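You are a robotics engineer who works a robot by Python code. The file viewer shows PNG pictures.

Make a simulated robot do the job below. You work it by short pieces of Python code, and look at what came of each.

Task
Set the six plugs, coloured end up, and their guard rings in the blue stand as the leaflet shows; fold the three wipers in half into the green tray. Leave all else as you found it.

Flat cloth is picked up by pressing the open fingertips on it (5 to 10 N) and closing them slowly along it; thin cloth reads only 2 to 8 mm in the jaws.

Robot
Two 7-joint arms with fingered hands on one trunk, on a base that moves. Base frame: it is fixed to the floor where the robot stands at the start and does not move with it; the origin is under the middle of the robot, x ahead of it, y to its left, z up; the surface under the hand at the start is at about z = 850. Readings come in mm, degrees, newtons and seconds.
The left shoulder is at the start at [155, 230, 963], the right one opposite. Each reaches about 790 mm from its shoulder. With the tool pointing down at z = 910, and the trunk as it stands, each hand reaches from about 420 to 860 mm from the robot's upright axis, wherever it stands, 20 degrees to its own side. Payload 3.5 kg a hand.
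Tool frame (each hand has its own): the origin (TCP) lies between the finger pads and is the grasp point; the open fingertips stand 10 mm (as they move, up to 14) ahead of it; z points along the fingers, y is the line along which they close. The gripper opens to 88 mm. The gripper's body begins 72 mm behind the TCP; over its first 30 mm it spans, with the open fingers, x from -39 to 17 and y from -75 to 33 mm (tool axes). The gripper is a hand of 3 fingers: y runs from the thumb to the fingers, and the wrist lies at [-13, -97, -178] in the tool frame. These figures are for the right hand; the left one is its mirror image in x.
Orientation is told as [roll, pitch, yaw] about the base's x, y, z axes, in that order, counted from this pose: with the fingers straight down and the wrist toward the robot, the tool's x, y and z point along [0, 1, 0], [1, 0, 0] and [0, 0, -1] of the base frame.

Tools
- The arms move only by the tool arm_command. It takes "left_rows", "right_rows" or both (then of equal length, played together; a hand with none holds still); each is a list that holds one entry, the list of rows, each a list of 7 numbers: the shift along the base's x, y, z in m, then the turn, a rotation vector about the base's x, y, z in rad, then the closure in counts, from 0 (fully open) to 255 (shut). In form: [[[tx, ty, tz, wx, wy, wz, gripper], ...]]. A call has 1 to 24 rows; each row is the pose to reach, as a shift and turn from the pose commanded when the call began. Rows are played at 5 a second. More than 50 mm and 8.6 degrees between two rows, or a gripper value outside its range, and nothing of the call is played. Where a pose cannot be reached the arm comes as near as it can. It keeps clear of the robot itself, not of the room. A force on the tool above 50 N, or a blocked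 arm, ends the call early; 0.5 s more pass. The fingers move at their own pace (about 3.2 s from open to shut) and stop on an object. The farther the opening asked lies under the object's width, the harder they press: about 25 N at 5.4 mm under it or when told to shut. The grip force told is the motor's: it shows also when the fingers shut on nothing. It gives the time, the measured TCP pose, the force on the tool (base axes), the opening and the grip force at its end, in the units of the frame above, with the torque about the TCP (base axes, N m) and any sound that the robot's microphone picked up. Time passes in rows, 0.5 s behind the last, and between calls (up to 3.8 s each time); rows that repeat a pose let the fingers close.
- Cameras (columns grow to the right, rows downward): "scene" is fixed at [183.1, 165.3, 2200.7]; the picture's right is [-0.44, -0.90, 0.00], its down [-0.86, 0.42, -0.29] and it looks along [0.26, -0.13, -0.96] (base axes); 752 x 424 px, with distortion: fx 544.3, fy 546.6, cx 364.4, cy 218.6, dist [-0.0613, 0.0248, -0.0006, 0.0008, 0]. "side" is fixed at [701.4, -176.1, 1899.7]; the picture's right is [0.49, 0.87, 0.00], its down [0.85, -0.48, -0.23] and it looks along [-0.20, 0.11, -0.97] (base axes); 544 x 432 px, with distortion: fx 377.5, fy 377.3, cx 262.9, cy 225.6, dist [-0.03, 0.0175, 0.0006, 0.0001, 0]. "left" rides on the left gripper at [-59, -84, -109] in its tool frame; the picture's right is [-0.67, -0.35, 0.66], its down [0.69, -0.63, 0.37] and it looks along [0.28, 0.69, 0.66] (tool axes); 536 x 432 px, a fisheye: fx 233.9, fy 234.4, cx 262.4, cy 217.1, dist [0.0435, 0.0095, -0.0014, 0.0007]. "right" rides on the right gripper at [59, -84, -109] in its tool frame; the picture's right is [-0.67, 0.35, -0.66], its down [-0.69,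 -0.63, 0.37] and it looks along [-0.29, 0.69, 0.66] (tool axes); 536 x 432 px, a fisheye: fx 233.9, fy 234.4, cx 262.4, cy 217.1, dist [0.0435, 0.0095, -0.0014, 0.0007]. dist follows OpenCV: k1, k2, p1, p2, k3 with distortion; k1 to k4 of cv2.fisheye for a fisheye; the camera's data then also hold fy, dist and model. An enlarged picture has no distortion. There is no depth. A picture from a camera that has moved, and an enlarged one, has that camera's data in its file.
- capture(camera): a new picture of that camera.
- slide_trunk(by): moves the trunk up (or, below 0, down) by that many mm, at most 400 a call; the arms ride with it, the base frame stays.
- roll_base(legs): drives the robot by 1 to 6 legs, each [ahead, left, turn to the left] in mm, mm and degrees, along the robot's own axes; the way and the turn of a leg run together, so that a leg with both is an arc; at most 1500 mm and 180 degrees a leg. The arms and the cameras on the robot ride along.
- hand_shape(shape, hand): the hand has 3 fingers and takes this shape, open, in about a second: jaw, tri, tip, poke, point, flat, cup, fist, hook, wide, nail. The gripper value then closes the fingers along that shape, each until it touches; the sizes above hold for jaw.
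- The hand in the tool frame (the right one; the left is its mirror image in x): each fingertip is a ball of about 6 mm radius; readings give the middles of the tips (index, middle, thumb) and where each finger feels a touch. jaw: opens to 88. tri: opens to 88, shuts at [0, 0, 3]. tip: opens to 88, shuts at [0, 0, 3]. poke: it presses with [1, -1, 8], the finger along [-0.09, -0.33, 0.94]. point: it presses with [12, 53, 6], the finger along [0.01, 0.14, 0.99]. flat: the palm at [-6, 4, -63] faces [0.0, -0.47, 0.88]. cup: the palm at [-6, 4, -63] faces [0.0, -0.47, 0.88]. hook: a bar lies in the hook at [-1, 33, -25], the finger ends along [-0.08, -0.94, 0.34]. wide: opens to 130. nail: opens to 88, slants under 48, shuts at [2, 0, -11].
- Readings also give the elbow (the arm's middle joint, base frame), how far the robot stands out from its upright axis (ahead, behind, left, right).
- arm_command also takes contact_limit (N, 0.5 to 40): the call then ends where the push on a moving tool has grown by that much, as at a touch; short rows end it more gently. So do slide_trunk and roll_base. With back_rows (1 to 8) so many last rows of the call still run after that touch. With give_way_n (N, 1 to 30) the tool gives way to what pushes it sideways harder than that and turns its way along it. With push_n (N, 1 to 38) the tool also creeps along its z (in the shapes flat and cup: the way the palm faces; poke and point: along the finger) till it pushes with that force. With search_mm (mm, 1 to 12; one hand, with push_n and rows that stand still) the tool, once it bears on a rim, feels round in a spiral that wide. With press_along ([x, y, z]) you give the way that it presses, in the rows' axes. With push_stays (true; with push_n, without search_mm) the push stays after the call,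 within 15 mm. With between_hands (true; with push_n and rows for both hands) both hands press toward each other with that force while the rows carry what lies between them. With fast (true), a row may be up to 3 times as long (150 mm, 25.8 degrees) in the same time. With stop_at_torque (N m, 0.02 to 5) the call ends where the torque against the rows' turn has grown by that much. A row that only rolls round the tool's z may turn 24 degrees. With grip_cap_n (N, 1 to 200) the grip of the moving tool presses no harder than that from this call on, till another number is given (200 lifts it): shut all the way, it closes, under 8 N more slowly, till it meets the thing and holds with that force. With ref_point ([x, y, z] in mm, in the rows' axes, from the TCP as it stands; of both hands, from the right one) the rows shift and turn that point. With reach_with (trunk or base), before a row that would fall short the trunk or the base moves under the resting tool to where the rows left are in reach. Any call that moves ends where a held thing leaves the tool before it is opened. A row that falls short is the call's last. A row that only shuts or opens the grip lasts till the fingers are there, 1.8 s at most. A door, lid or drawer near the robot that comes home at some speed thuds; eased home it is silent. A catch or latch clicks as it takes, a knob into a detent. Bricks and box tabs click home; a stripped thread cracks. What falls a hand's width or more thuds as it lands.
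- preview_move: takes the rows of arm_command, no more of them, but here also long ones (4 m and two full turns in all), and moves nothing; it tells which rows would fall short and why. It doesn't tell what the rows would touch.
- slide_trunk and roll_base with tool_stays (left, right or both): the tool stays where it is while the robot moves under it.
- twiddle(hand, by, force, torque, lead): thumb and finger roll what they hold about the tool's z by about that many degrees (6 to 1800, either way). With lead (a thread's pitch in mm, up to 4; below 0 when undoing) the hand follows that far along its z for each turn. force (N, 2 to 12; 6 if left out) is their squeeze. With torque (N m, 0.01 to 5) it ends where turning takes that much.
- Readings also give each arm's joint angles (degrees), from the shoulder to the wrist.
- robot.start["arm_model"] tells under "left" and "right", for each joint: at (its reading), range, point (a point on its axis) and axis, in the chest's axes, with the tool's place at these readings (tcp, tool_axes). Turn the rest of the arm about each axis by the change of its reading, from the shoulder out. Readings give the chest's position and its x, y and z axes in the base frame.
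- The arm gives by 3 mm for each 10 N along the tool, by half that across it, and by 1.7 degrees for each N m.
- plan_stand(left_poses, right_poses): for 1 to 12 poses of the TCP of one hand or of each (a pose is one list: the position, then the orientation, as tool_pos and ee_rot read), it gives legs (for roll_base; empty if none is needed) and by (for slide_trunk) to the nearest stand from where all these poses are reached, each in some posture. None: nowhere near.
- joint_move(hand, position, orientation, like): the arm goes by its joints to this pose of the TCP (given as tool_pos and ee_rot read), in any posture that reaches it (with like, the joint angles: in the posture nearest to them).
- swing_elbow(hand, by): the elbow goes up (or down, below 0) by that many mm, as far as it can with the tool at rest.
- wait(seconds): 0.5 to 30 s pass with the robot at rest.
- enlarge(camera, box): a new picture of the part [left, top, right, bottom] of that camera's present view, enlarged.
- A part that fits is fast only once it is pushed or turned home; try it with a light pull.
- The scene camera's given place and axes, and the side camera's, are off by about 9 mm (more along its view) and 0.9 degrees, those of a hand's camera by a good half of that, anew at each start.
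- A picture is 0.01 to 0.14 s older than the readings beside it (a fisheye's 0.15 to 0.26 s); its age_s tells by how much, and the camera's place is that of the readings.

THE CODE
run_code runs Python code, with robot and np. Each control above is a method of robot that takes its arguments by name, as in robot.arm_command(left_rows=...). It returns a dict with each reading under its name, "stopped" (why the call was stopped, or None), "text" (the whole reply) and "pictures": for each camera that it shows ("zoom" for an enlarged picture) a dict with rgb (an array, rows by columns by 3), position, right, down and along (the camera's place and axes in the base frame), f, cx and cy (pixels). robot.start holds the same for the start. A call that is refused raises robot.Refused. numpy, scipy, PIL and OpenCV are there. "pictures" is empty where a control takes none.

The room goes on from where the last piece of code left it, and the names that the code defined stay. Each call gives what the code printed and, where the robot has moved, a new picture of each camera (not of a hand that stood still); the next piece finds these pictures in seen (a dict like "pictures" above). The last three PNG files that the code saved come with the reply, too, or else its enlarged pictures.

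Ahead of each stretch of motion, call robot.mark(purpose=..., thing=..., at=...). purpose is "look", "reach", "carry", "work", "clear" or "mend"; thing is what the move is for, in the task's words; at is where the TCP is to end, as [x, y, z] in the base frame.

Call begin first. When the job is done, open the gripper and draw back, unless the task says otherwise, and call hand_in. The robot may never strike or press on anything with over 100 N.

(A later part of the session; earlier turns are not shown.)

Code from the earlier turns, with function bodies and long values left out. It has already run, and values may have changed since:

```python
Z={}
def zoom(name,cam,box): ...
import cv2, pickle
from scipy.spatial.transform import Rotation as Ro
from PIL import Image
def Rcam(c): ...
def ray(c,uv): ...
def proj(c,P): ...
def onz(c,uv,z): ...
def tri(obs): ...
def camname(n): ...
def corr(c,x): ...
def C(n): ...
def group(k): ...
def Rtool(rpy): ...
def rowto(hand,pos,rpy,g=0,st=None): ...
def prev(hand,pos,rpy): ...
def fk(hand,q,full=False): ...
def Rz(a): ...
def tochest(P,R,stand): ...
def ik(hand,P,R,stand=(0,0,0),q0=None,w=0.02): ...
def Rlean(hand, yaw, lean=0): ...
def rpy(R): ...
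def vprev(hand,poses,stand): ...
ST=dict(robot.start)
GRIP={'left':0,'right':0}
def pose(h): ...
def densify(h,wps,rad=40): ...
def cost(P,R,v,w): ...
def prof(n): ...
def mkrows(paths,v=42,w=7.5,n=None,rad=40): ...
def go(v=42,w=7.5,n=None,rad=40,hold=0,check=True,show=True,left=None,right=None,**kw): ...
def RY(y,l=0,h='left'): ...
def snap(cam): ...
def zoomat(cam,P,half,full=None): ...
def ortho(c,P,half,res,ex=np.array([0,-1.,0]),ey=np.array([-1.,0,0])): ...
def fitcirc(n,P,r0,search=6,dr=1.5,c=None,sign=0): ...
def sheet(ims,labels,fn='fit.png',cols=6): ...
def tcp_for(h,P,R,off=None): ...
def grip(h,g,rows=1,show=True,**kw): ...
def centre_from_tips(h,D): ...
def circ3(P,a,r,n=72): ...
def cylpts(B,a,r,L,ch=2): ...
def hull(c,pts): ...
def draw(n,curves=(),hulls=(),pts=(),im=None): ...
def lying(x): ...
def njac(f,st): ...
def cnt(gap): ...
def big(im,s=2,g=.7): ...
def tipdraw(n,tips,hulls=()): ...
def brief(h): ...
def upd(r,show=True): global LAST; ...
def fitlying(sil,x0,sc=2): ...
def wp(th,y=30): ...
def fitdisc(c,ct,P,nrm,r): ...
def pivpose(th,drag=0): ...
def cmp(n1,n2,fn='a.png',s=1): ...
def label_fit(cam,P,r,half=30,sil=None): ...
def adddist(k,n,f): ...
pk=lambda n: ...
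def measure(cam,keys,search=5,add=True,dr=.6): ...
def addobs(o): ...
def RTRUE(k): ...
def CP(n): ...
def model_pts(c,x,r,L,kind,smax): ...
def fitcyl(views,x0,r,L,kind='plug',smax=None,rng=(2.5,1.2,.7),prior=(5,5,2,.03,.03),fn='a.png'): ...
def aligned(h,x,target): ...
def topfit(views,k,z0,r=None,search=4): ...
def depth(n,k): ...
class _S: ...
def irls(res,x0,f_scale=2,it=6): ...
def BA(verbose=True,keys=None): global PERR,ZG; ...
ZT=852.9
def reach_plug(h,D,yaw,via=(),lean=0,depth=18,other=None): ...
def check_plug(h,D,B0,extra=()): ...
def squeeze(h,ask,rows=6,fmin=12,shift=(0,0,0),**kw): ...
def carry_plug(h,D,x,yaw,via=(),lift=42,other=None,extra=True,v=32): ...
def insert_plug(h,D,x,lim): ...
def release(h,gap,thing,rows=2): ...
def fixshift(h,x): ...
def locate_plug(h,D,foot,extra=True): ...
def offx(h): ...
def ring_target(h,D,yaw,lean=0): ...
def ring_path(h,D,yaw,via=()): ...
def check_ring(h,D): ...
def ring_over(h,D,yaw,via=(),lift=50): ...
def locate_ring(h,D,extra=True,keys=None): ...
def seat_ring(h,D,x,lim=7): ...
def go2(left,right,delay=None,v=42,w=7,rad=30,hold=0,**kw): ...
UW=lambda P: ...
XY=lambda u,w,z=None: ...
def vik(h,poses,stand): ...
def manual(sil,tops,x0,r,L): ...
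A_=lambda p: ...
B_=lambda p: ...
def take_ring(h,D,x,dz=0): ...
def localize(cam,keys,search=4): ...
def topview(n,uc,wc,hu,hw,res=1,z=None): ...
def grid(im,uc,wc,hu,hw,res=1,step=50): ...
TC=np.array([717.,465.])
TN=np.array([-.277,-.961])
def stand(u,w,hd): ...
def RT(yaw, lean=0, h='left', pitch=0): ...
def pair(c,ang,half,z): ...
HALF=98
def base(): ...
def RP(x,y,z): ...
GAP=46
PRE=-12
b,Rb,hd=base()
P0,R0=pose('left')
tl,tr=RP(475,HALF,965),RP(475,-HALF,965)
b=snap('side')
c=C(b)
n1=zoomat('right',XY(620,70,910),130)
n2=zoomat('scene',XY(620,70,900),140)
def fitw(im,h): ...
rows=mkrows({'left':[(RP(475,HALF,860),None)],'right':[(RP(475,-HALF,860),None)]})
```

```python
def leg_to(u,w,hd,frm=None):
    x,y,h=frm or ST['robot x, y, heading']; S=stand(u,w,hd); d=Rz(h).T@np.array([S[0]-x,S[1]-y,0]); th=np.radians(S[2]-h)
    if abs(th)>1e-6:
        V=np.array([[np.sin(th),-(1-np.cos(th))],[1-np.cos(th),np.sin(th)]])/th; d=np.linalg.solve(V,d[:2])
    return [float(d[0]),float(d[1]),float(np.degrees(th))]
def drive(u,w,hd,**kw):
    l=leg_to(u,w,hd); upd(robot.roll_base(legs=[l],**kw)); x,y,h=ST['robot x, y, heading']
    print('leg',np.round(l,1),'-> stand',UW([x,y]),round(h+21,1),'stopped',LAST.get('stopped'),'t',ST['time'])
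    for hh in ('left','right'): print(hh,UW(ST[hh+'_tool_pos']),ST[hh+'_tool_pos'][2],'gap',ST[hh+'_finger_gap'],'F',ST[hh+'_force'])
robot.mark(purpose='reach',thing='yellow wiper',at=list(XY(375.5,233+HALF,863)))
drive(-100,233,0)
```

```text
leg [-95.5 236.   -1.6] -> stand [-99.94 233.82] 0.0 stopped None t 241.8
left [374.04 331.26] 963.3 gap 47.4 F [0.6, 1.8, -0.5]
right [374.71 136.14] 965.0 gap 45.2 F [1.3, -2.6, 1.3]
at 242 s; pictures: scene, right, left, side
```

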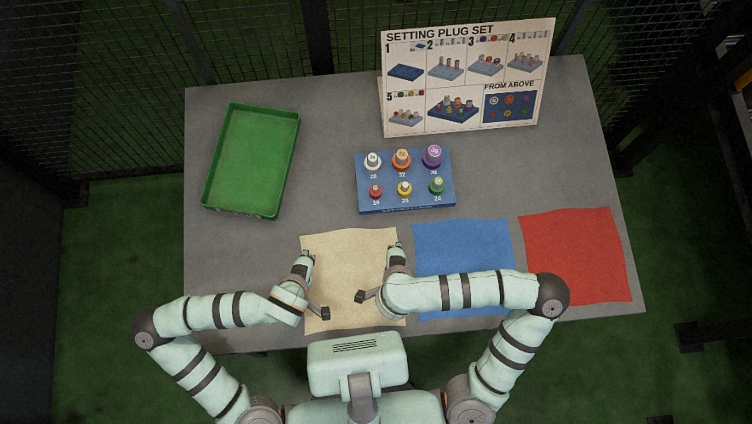

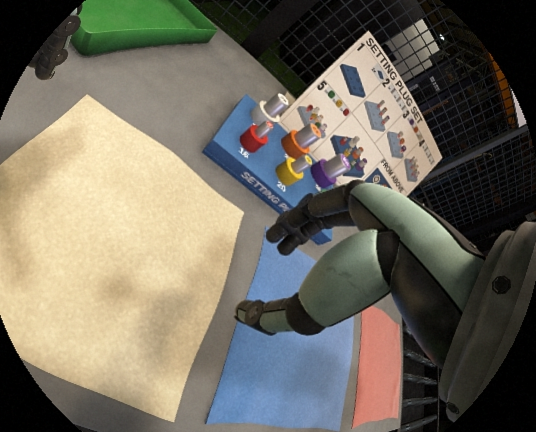

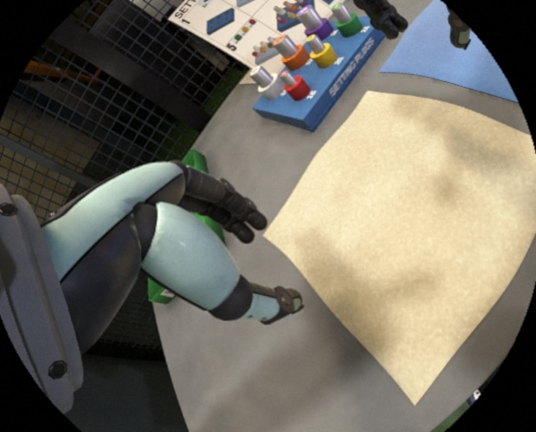

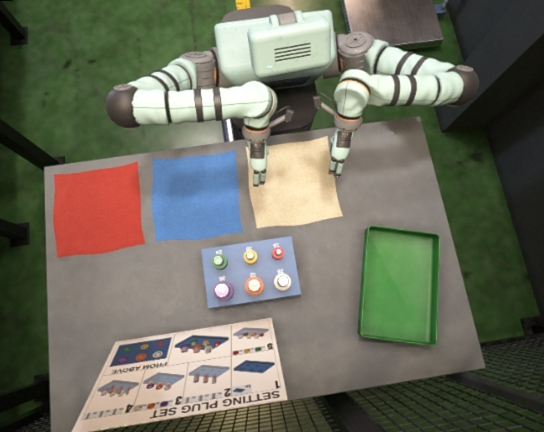

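```python
l=snap('left'); r=snap('right')
def corner(n,uv,z=ZT+1.5): return UW(onz(C(n),uv,z)).round(1)
print('left FL',corner(l,(263,236)),'FR',corner(l,(367,91)),'NL',corner(l,(415,405)))
print('right FL',corner(r,(87,95)),'FR',corner(r,(244,212)),'NR',corner(r,(175,422)))
ims=[grid(topview(n,375,233,160,160,.6),375,233,160,160,.6) for n in (l,r)]
Image.fromarray(np.hstack(ims)).save('a.png')
```

```text
left FL [501.7 356. ] FR [501.4 107.9] NL [250.5 359.5]
right FL [501.2 353.3] FR [501.1 106.7] NR [250.2 109.4]
at 242 s; pictures: a.png
```

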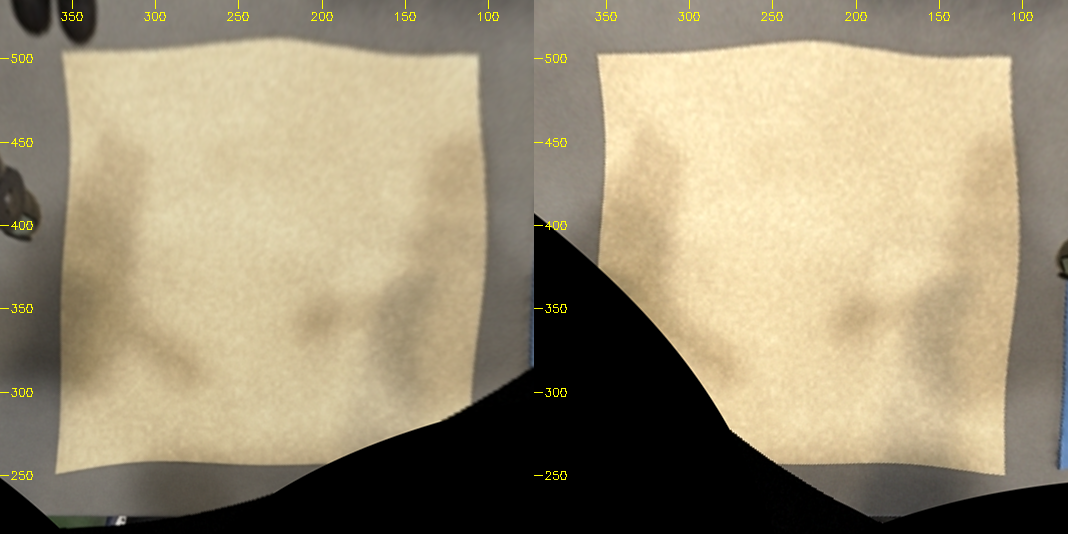

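```python
def down(pl,pr,thing,yaw=PRE):
    robot.mark(purpose='reach',thing=thing,at=list(XY(*pl,864)))
    Rl,Rr=RT(yaw,0,'left',1.2),RT(yaw,0,'right',1.2)
    go(left=[(XY(*pl,900),Rl),(XY(*pl,866.5),Rl)],right=[(XY(*pr,900),Rr),(XY(*pr,866.5),Rr)],v=26,w=6,rad=15)
    brief('left'); brief('right')
def pinch(thing,push=7):
    robot.mark(purpose='work',thing=thing,at=list(pose('left')[0]))
    gs=[GRIP['left']]*4+[int(cnt(g)) for g in np.arange(GAP-3.5,13,-3.5)]+[255,255,255]
    rows=[[0,0,0,0,0,0,int(g)] for g in gs]
    upd(robot.arm_command(left_rows=[rows],right_rows=[rows],push_n=push,grip_cap_n=200)); GRIP['left']=GRIP['right']=255
    brief('left'); brief('right')
down((378.5,327),(376.5,131),'yellow wiper')
pinch('yellow wiper')
n1=zoomat('left',pose('left')[0],55); n2=zoomat('right',pose('right')[0],55)
Image.fromarray(np.hstack([fitw(Z[n1]['rgb'],480),fitw(Z[n2]['rgb'],480)])).save('a.png')
```

```text
left pos [470.1, 170.2, 866.4] rot [0.1, -1.3, -33.1] F [0.4, 1.3, -0.5] gap 47.4 grip 0.1 
   tips [[-5.4, 29.9, 3.4], [8.4, 30.1, 3.6], [0.5, -30.5, 2.3]] touch None q [118.2, 69.7, -65.8, 139.3, 106.6, -105.5, 119.6] t 243.4 stopped None
right pos [398.4, -12.0, 866.1] rot [-0.1, -1.1, -32.8] F [-0.5, -1.2, 2.4] gap 45.2 grip 0.0 
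   tips [[5.6, 28.1, 3.0], [-8.3, 29.5, 4.2], [0.0, -30.0, 2.1]] touch None q [141.4, 65.2, -90.6, 137.5, -134.5, 107.5, -100.4] t 243.4 stopped None
left pos [471.8, 169.2, 860.6] rot [0.1, -1.1, -33.0] F [1.8, 0.4, 5.8] gap 32.1 grip 0.0 
   tips [[-4.8, 24.7, 3.3], [10.1, 24.3, 3.1], [0.0, -19.4, 1.9]] touch None q [117.1, 69.5, -66.1, 139.2, 105.4, -105.1, 119.4] t 245.5 stopped stopped in row 7 (left hand): the held thing left the tool; the commanded pose is now the measured one
    ['stopped in row 7 (left hand): the held thing left the tool; the commanded pose is now the measured one']
right pos [399.0, -12.5, 861.1] rot [-0.1, -1.0, -32.8] F [-0.1, -0.9, 0.6] gap 26.9 grip 10.8 
   tips [[4.9, 14.6, 1.8], [-9.4, 19.4, 2.3], [1.0, -10.4, 0.2]] touch None q [140.8, 65.0, -91.0, 137.6, -135.2, 107.2, -99.8] t 245.5 stopped stopped in row 7 (left hand): the held thing left the tool; the commanded pose is now the measured one
    ['stopped in row 7 (left hand): the held thing left the tool; the commanded pose is now the measured one']
at 246 s; pictures: scene, right, left, side, a.png
```

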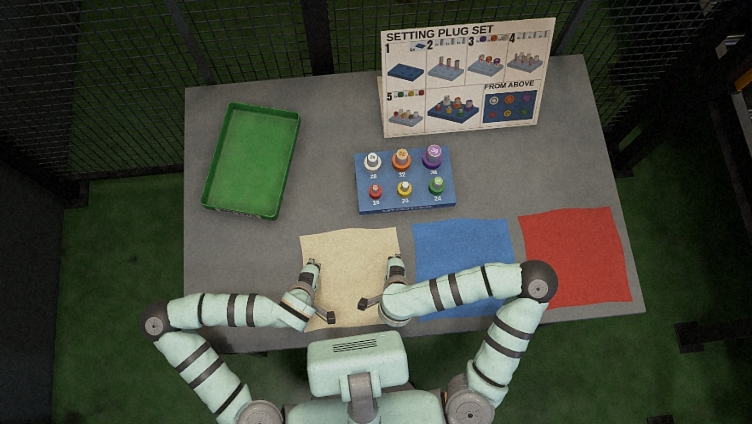

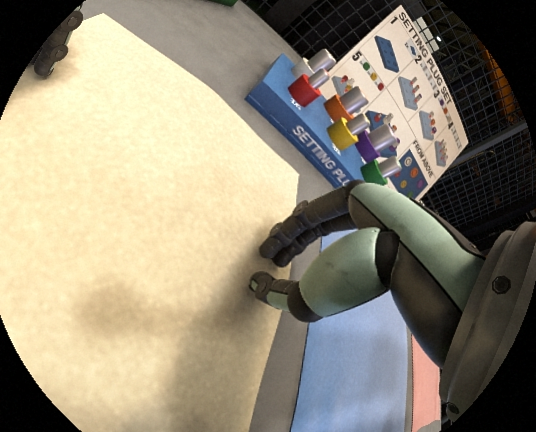

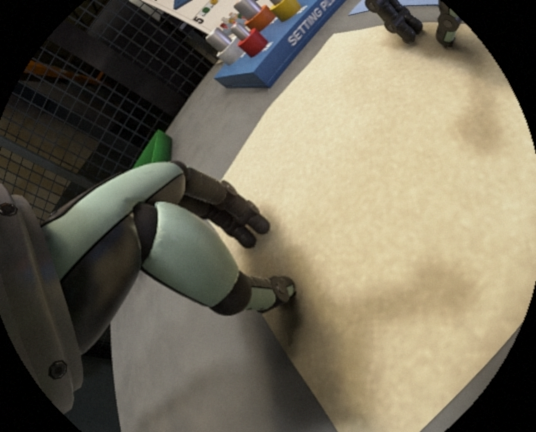

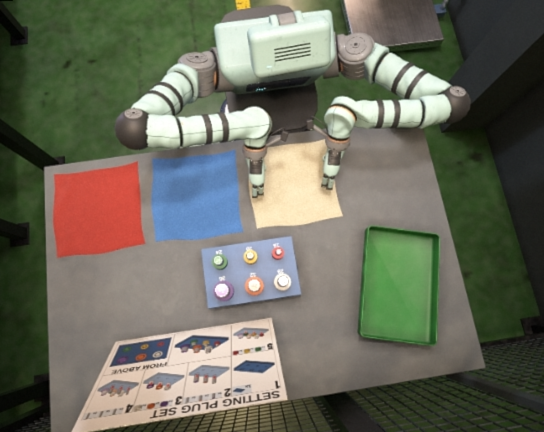

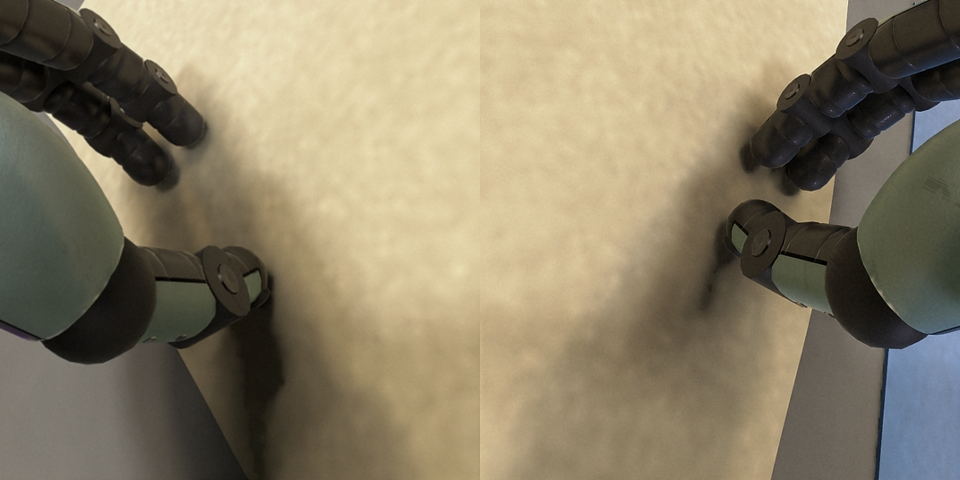

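```python
l=snap('left'); r=snap('right'); s=snap('side')
ims=[grid(topview(n,375,233,160,160,.7),375,233,160,160,.7) for n in (l,r,s)]
Image.fromarray(np.hstack(ims)).save('a.png')
n1=zoomat('left',pose('right')[0],50); n2=zoomat('right',pose('left')[0],50)
Image.fromarray(np.hstack([fitw(Z[n1]['rgb'],480),fitw(Z[n2]['rgb'],480)])).save('b.png')
n1=zoomat('side',XY(375,230,855),150); Image.fromarray(big(Z[n1]['rgb'],1.8,1.5)).save('c.png')
print(LAST['text'])
```

```text
time: 245.5
left_tool_pos: [471.8, 169.2, 860.6]
left_ee_rot: [0.1, -1.1, -33.0]
left_force: [1.8, 0.4, 5.8]
left_mean force: [-1.1, 2.23, 3.73]
left_torque: [-0.25, 0.03, -0.04]
left_finger_gap: 32.1
left_finger_force: 0.0
left_shape: jaw
left_fingertips: [[-4.8, 24.7, 3.3], [10.1, 24.3, 3.1], [0.0, -19.4, 1.9]]
left_joint angles: [117.1, 69.5, -66.1, 139.2, 105.4, -105.1, 119.4]
left_elbow: [501.0, 501.0, 1031.0]
right_tool_pos: [399.0, -12.5, 861.1]
right_ee_rot: [-0.1, -1.0, -32.8]
right_force: [-0.1, -0.9, 0.6]
right_mean force: [-0.27, -1.04, 2.32]
right_torque: [0.08, 0.17, 0.06]
right_finger_gap: 26.9
right_finger_force: 10.8
right_shape: jaw
right_fingertips: [[4.9, 14.6, 1.8], [-9.4, 19.4, 2.3], [1.0, -10.4, 0.2]]
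right_joint angles: [140.8, 65.0, -91.0, 137.6, -135.2, 107.2, -99.8]
right_elbow: [210.0, -230.0, 1108.0]
left joints allow a turn about the tool's z of: [120.0, -60.0]
right joints allow a turn about the tool's z of: [310.0, -70.0]
trunk travel left (down, up): [-52.0, 403.0]
robot x, y, heading: [-9.5, 254.0, -21.0]
stands out: [530.0, 250.0, 480.0, 440.0]
chest position: [83.1, 218.6, 949.9]
chest axes: [[0.8492, -0.3263, -0.4151], [0.3587, 0.9334, 0.0002], [0.3874, -0.1491, 0.9098]]
stopped in row 7 (left hand): the held thing left the tool; the commanded pose is now the measured one
at 246 s; pictures: a.png, b.png, c.png
```

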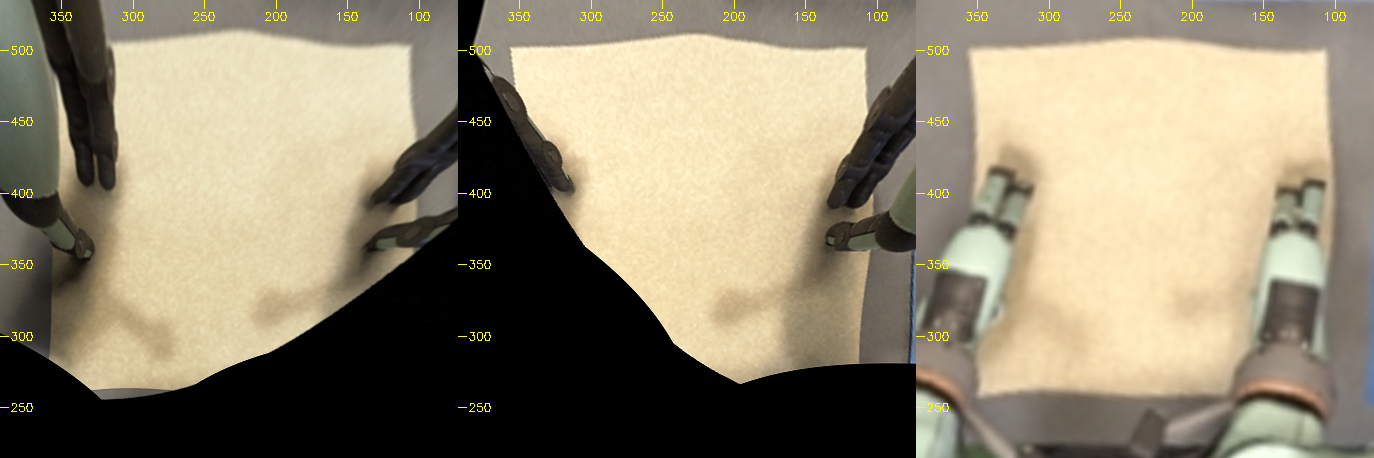

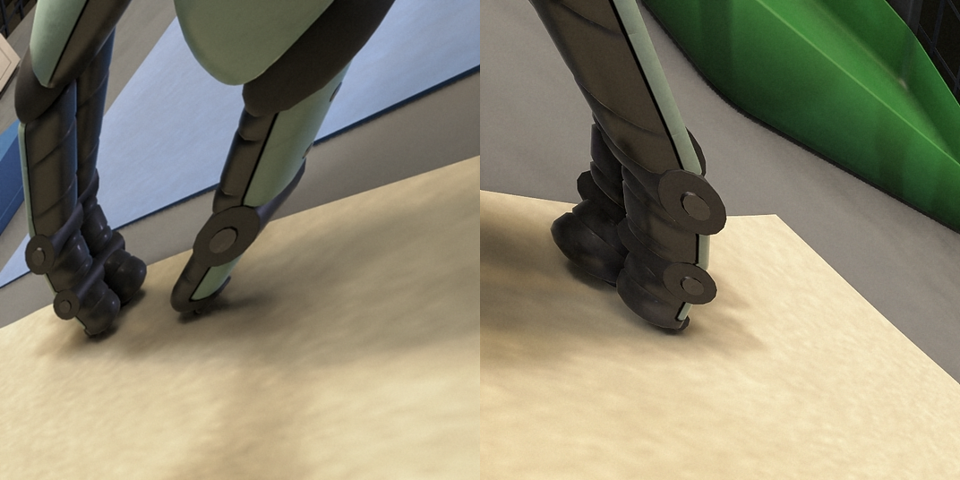

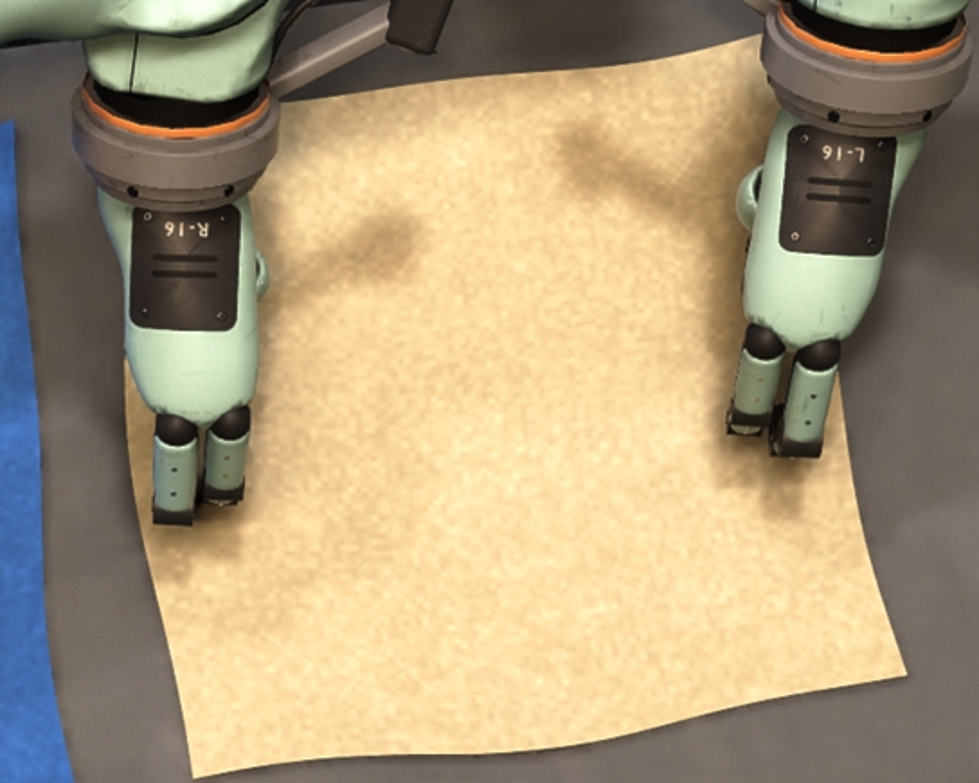

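```python
GAP=66
robot.mark(purpose='mend',thing='yellow wiper',at=list(pose('left')[0]))
g=int(cnt(GAP)); rows=[[0,0,.004,0,0,0,int(cnt(40))]]+[[0,0,.006,0,0,0,g]]*5
upd(robot.arm_command(left_rows=[rows],right_rows=[rows])); GRIP['left']=GRIP['right']=g
brief('left'); brief('right')
rows=[[0,0,0,0,0,0,g]]*8
upd(robot.arm_command(left_rows=[rows],right_rows=[rows],push_n=8))
print(LAST['text'])
```

```text
left pos [470.8, 169.5, 864.6] rot [0.1, -1.1, -33.1] F [0.2, 2.3, -1.1] gap 67.5 grip 0.0 
   tips [[-5.5, 39.2, 3.3], [8.9, 39.3, 3.7], [-0.1, -41.5, 3.3]] touch None q [117.9, 69.6, -66.0, 139.0, 106.4, -105.3, 119.4] t 247.3 stopped None
right pos [399.0, -12.0, 866.7] rot [-0.1, -1.1, -32.8] F [-0.3, -0.3, 0.4] gap 66.6 grip 0.2 
   tips [[4.9, 38.8, 3.6], [-8.7, 38.7, 2.3], [-0.2, -40.2, 2.9]] touch None q [141.5, 65.2, -90.5, 137.3, -134.4, 107.5, -100.6] t 247.3 stopped None
time: 249.4
left_tool_pos: [470.5, 170.0, 860.4]
left_ee_rot: [0.1, -0.7, -33.1]
left_force: [-0.8, 1.3, 8.8]
left_mean force: [0.84, 0.55, 6.84]
left_torque: [0.3, 0.18, 0.12]
left_finger_gap: 66.5
left_finger_force: 8.7
left_shape: jaw
left_fingertips: [[-5.1, 37.4, 4.5], [8.9, 39.3, 3.7], [0.1, -40.1, 2.6]]
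left_joint angles: [117.2, 69.4, -66.2, 138.9, 105.7, -105.0, 119.2]
left_elbow: [501.0, 501.0, 1031.0]
right_tool_pos: [398.7, -12.1, 860.2]
right_ee_rot: [-0.1, -1.0, -32.8]
right_force: [-0.9, -2.9, 7.7]
right_mean force: [-0.86, -1.56, 4.44]
right_torque: [0.33, 0.15, 0.22]
right_finger_gap: 66.5
right_finger_force: 0.0
right_shape: jaw
right_fingertips: [[4.9, 38.8, 3.6], [-8.7, 38.7, 2.3], [0.2, -40.2, 2.3]]
right_joint angles: [140.5, 64.9, -91.1, 137.5, -135.4, 107.0, -99.7]
right_elbow: [210.0, -230.0, 1107.0]
left joints allow a turn about the tool's z of: [120.0, -60.0]
right joints allow a turn about the tool's z of: [310.0, -70.0]
trunk travel left (down, up): [-52.0, 403.0]
robot x, y, heading: [-9.6, 254.0, -21.0]
stands out: [540.0, 250.0, 480.0, 440.0]
chest position: [82.0, 219.4, 950.0]
chest axes: [[0.8498, -0.3266, -0.4138], [0.3587, 0.9335, -0.0001], [0.3863, -0.1483, 0.9104]]
at 249 s; pictures: scene, right, left, side
```

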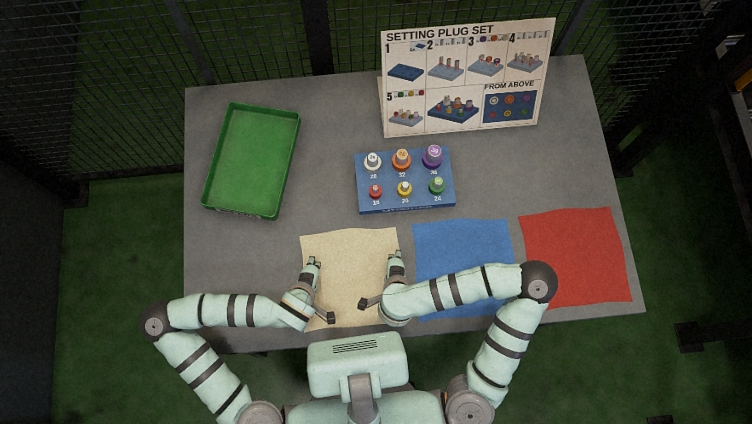

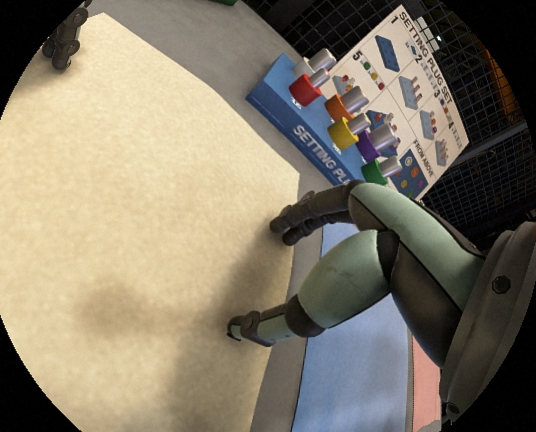

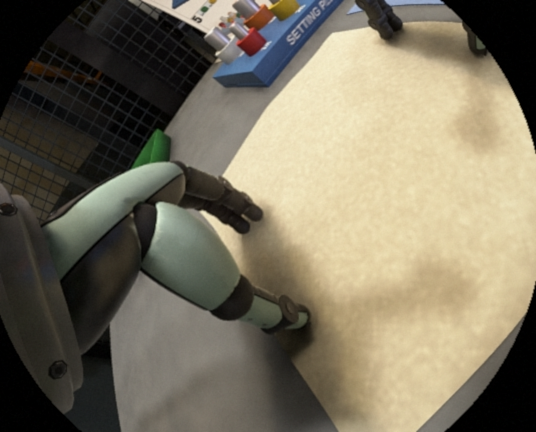

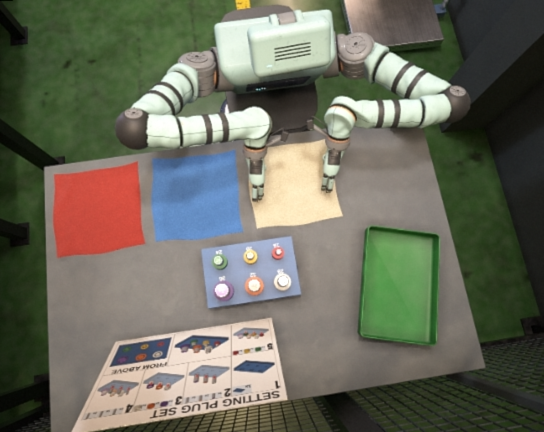

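```python
def tipw(h):
    P,R=pose(h); return [P+R@np.array(t) for t in ST[h+'_fingertips']]
l=snap('left'); r=snap('right')
TL,TRr=tipw('left'),tipw('right'); print(np.array(TL),np.array(TRr))
ns=[zoomat('left',(TRr[0]+TRr[1])/2,24,l),zoomat('left',TRr[2],24,l),zoomat('right',(TL[0]+TL[1])/2,24,r),
    zoomat('left',(TL[0]+TL[1])/2,22,l),zoomat('left',TL[2],22,l),zoomat('right',(TRr[0]+TRr[1])/2,22,r),zoomat('right',TRr[2],22,r)]
ims=[]
for n in ns:
    pts=[p for p in TL+TRr]+[np.array([p[0],p[1],ZT]) for p in TL+TRr]
    im=draw(n,pts=pts); im=big(im,1,.7); ims.append(cv2.resize(im,(int(im.shape[1]*330/im.shape[0]),330)))
W=max(sum(i.shape[1] for i in ims[:3]),sum(i.shape[1] for i in ims[3:]))
def pad(a): return np.pad(a,((0,0),(0,W-a.shape[1]),(0,0)))
Image.fromarray(np.vstack([pad(np.hstack(ims[:3])),pad(np.hstack(ims[3:]))])).save('a.png')
```

```text
[[499.09 145.28 856.35]
 [508.32 155.98 857.2 ]
 [436.99 191.97 857.31]] [[434.01 -29.04 857.27]
 [426.54 -40.4  858.59]
 [365.05   9.82 857.2 ]]
at 249 s; pictures: a.png
```

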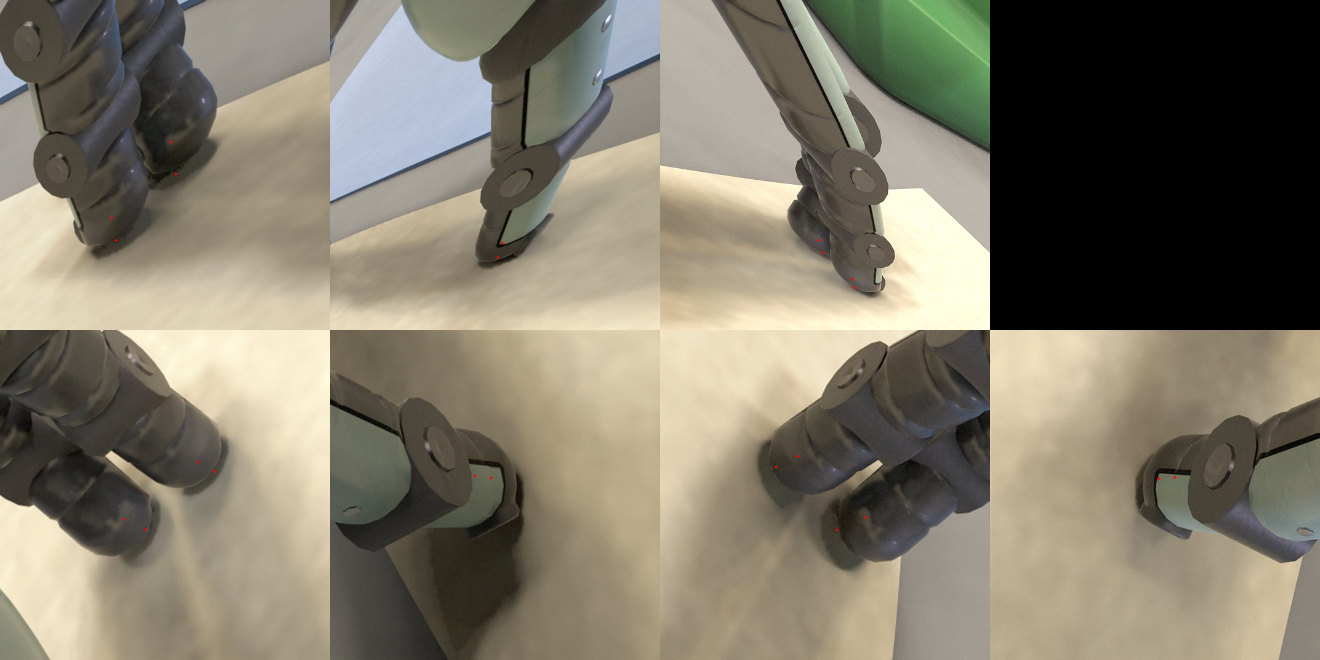

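```python
def tiltrow(h,deg,g):
    R=pose(h)[1]; ax=R[:,0]   # tool x; turning about it swings the fingers (+y) toward +z (down)
    return [0,0,0,*map(float,np.radians(deg)*ax),int(g)]
g=GRIP['left']
rl=[tiltrow('left',1.6,g)]*5; rr=[tiltrow('right',1.6,g)]*5
upd(robot.arm_command(left_rows=[rl],right_rows=[rr],push_n=8))
for h in ('left','right'): brief(h); print('   torque',ST[h+'_torque'])
l=snap('left'); r=snap('right'); TL,TRr=tipw('left'),tipw('right'); print(np.array(TL),np.array(TRr))
def tipsheet():
    l=snap('left'); r=snap('right'); TL,TRr=tipw('left'),tipw('right')
    ns=[zoomat('left',(TRr[0]+TRr[1])/2,24,l),zoomat('left',TRr[2],24,l),zoomat('right',(TL[0]+TL[1])/2,24,r),
        zoomat('left',(TL[0]+TL[1])/2,22,l),zoomat('left',TL[2],22,l),zoomat('right',(TRr[0]+TRr[1])/2,22,r),zoomat('right',TRr[2],22,r)]
    ims=[fitw(big(Z[n]['rgb'],1,.7),330) for n in ns]
    W=max(sum(i.shape[1] for i in ims[:3]),sum(i.shape[1] for i in ims[3:])); pad=lambda a:np.pad(a,((0,0),(0,W-a.shape[1]),(0,0)))
    Image.fromarray(np.vstack([pad(np.hstack(ims[:3])),pad(np.hstack(ims[3:]))])).save('a.png')
tipsheet()
```

```text
left pos [470.6, 169.8, 860.5] rot [0.0, -0.1, -33.2] F [-0.8, 1.1, 7.7] gap 58.0 grip 0.6 
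   tips [[-5.7, 32.6, 3.9], [9.5, 35.1, 3.4], [0.5, -36.1, 3.3]] touch None q [117.0, 69.4, -66.1, 138.3, 106.2, -104.6, 118.3] t 250.6 stopped None
   torque [-0.29, -0.22, 0.09]
right pos [398.5, -12.1, 860.0] rot [-0.3, 0.0, -32.9] F [-2.7, -0.2, 8.7] gap 66.3 grip 0.3 
   tips [[4.9, 38.8, 3.6], [-8.7, 38.7, 2.3], [0.2, -40.2, 2.3]] touch None q [140.2, 65.0, -90.9, 136.8, -134.3, 106.7, -100.4] t 250.6 stopped None
   torque [-0.25, -0.32, 0.13]
[[494.76 147.18 856.66]
 [505.18 158.53 857.16]
 [440.67 189.98 857.14]] [[433.73 -29.08 856.37]
 [426.26 -40.44 857.75]
 [364.85   9.89 857.7 ]]
at 251 s; pictures: scene, left, side, a.png
```

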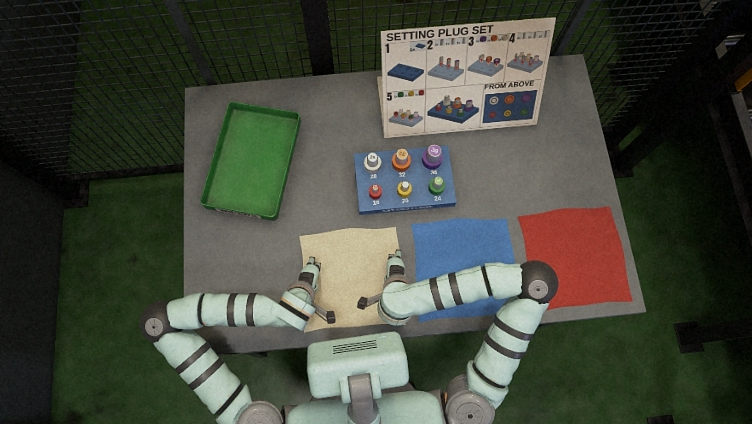

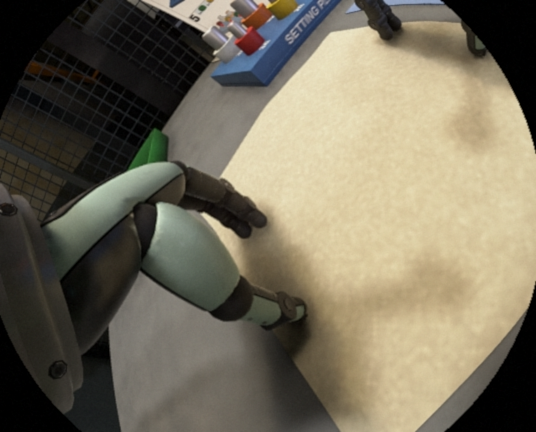

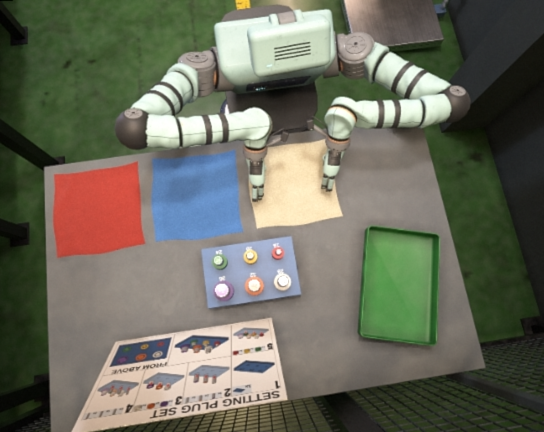

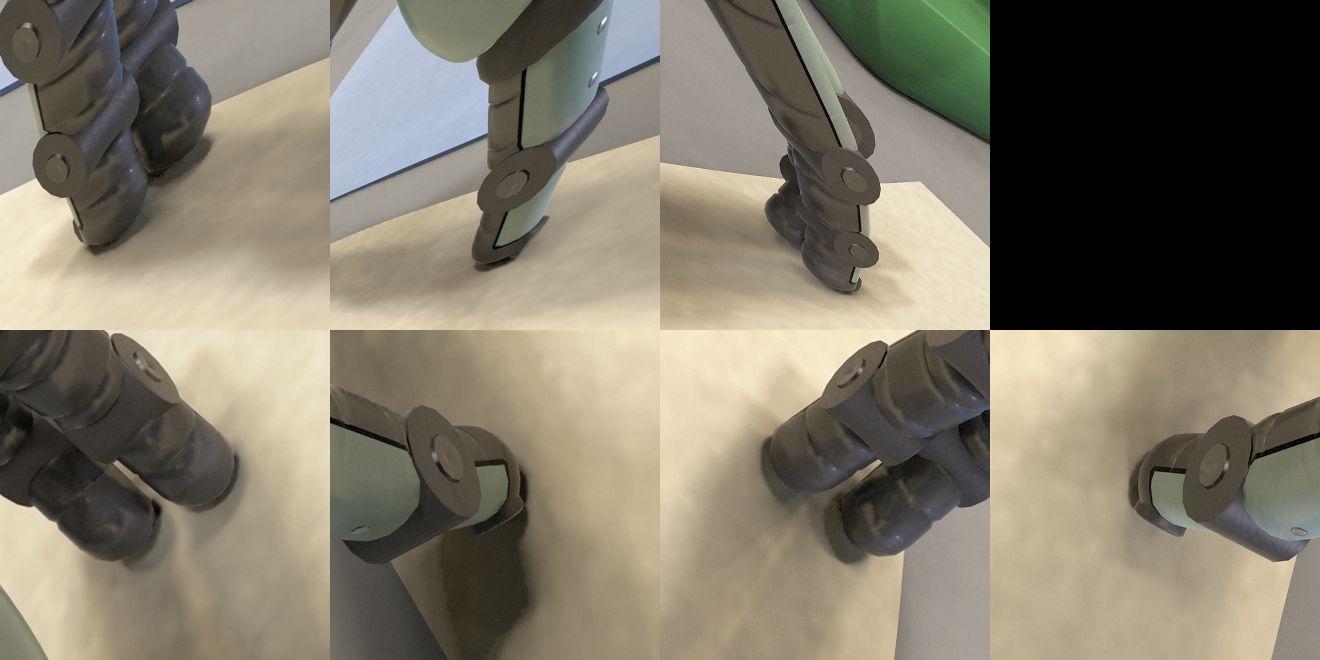

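```python
robot.mark(purpose='work',thing='yellow wiper',at=list(pose('left')[0]))
g=GRIP['left']
rl=[tiltrow('left',-.8,g)]*3+[tiltrow('left',-.8,255)]*4; rr=[tiltrow('right',-.8,g)]*3+[tiltrow('right',-.8,255)]*4
upd(robot.arm_command(left_rows=[rl],right_rows=[rr],push_n=8,grip_cap_n=200)); GRIP['left']=GRIP['right']=255
for h in ('left','right'): brief(h); print('   torque',ST[h+'_torque'])
def look_pinch():
    l=snap('left'); r=snap('right'); Pl,Pr=pose('left')[0],pose('right')[0]
    ns=[zoomat('left',Pl,55,l),zoomat('right',Pr,55,r),zoomat('left',Pr,55,l),zoomat('right',Pl,55,r)]
    ims=[fitw(big(Z[n]['rgb'],1,.8),400) for n in ns]
    W=max(sum(i.shape[1] for i in ims[:2]),sum(i.shape[1] for i in ims[2:])); pad=lambda a:np.pad(a,((0,0),(0,W-a.shape[1]),(0,0)))
    Image.fromarray(np.vstack([pad(np.hstack(ims[:2])),pad(np.hstack(ims[2:]))])).save('a.png')
look_pinch()
s=snap('side'); c=snap('scene'); Image.fromarray(np.hstack([grid(topview(n,375,233,160,160,.7),375,233,160,160,.7) for n in (s,c)])).save('b.png')
```

```text
left pos [470.9, 169.9, 860.8] rot [0.0, -0.2, -33.3] F [-1.0, 1.7, 4.7] gap 14.1 grip 0.0 
   tips [[-4.5, 11.9, 3.1], [7.8, 20.8, 3.8], [-0.4, -9.5, 2.5]] touch None q [117.2, 69.6, -66.1, 138.6, 106.3, -104.7, 118.4] t 252.5 stopped stopped in row 4 (left hand): the held thing left the tool; the commanded pose is now the measured one
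    ['stopped in row 4 (left hand): the held thing left the tool; the commanded pose is now the measured one']
   torque [-0.21, -0.02, 0.08]
right pos [399.1, -12.4, 861.0] rot [-0.2, -0.5, -33.0] F [-0.8, 0.0, -0.1] gap 50.0 grip 0.1 
   tips [[5.1, 26.2, 3.4], [-9.0, 37.7, 3.2], [-0.2, -29.1, 2.9]] touch None q [140.7, 64.9, -90.9, 137.1, -134.6, 107.1, -100.2] t 252.5 stopped stopped in row 4 (left hand): the held thing left the tool; the commanded pose is now the measured one
    ['stopped in row 4 (left hand): the held thing left the tool; the commanded pose is now the measured one']
   torque [-0.13, -0.01, -0.08]
at 254 s; pictures: scene, right, left, side, a.png, b.png
```

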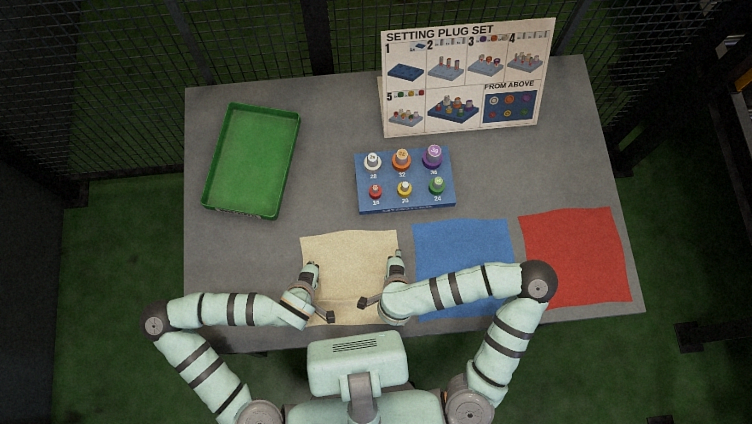

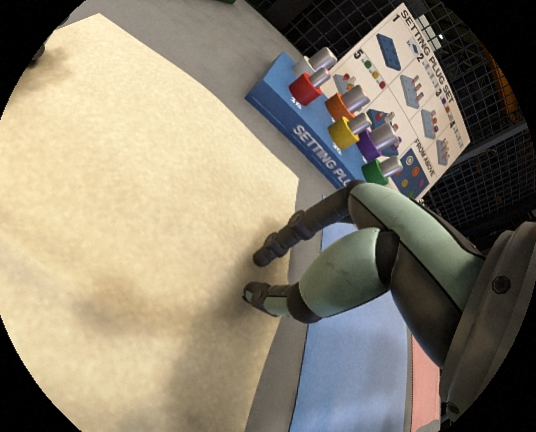

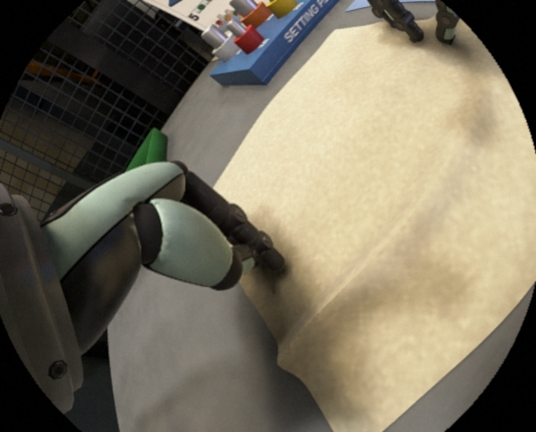

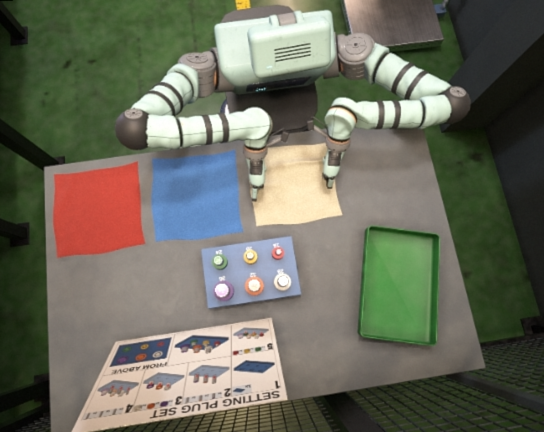

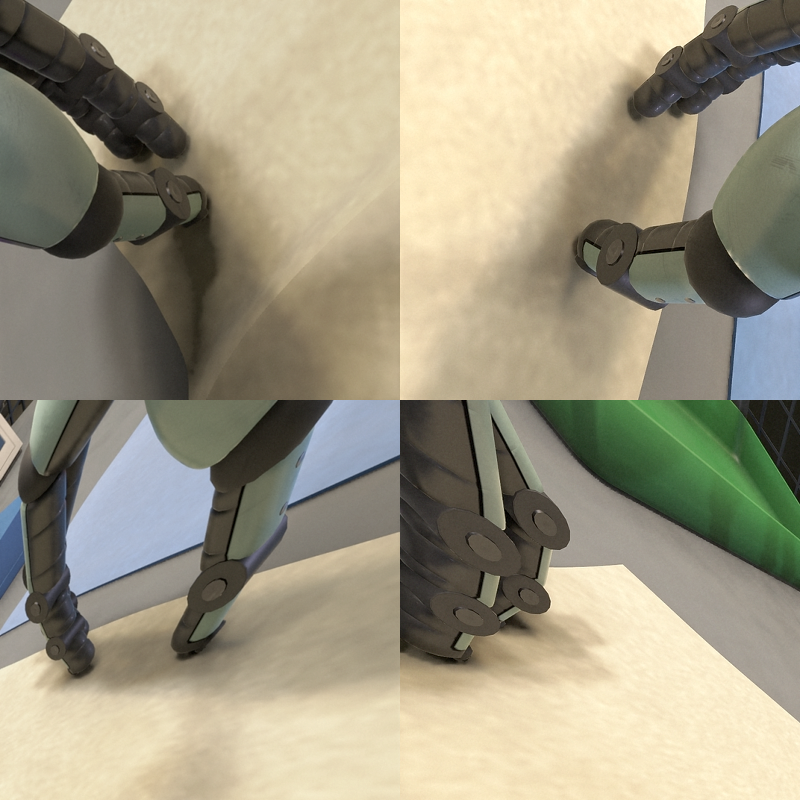

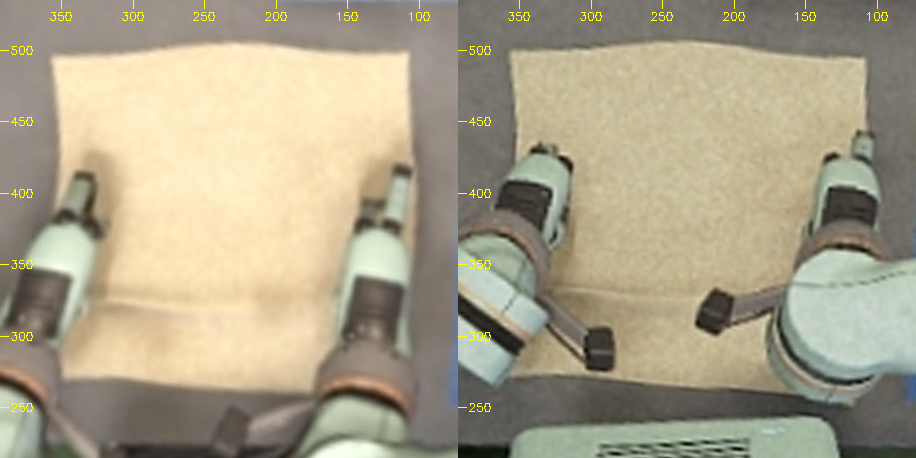

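```python
l=snap('left'); r=snap('right')
n1=zoomat('left',XY(325,350,858),50,l); n2=zoomat('left',XY(320,230,858),110,l); n3=zoomat('scene',XY(350,240,858),150); n4=zoomat('right',XY(330,200,858),110,r)
def cs(im):
    g=im.astype(float); lo,hi=np.percentile(g,3),np.percentile(g,99.5); return (np.clip((g-lo)/(hi-lo),0,1)*255).astype(np.uint8)
Image.fromarray(np.hstack([fitw(cs(Z[n]['rgb']),560) for n in (n1,n2)])).save('a.png')
Image.fromarray(np.hstack([fitw(cs(Z[n]['rgb']),500) for n in (n3,n4)])).save('b.png')
print(n1,Z[n1]['rgb'].shape)
print(robot.start['text'][:3000])
```

```text
l_z429 (536, 536, 3)
time: 0.0
left_tool_pos: [423.9, 164.9, 1023.6]
left_ee_rot: [0.0, 0.0, 0.1]
left_force: [0.0, 0.0, 0.0]
left_torque: [0.0, 0.0, 0.0]
left_finger_gap: 87.7
left_finger_force: 0.1
left_shape: jaw
left_fingertips: [[-4.9, 49.4, 1.6], [9.0, 50.2, 3.1], [0.5, -50.3, 1.1]]
left_joint angles: [142.9, 84.0, -60.0, 130.6, 149.5, -126.2, 125.5]
left_elbow: [302.0, 449.0, 1111.0]
right_tool_pos: [512.9, -231.2, 1062.6]
right_ee_rot: [0.0, 0.0, 0.0]
right_force: [0.0, 0.0, 0.0]
right_torque: [0.0, 0.0, 0.0]
right_finger_gap: 87.6
right_finger_force: 0.1
right_shape: jaw
right_fingertips: [[4.8, 49.5, 1.4], [-9.5, 50.0, 3.2], [0.3, -50.5, 1.2]]
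right_joint angles: [158.9, 89.4, -88.8, 111.3, -115.1, 110.8, -161.0]
right_elbow: [268.0, -461.0, 1122.0]
trunk travel left (down, up): [-53.0, 401.0]
robot x, y, heading: [1.3, 1.3, 0.2]
stands out: [580.0, 250.0, 520.0, 530.0]
chest position: [97.7, -0.2, 951.3]
chest axes: [[0.9109, 0.0, -0.4126], [0.0, 1.0, 0.0002], [0.4126, -0.0002, 0.9109]]
at 254 s; pictures: a.png, b.png
```

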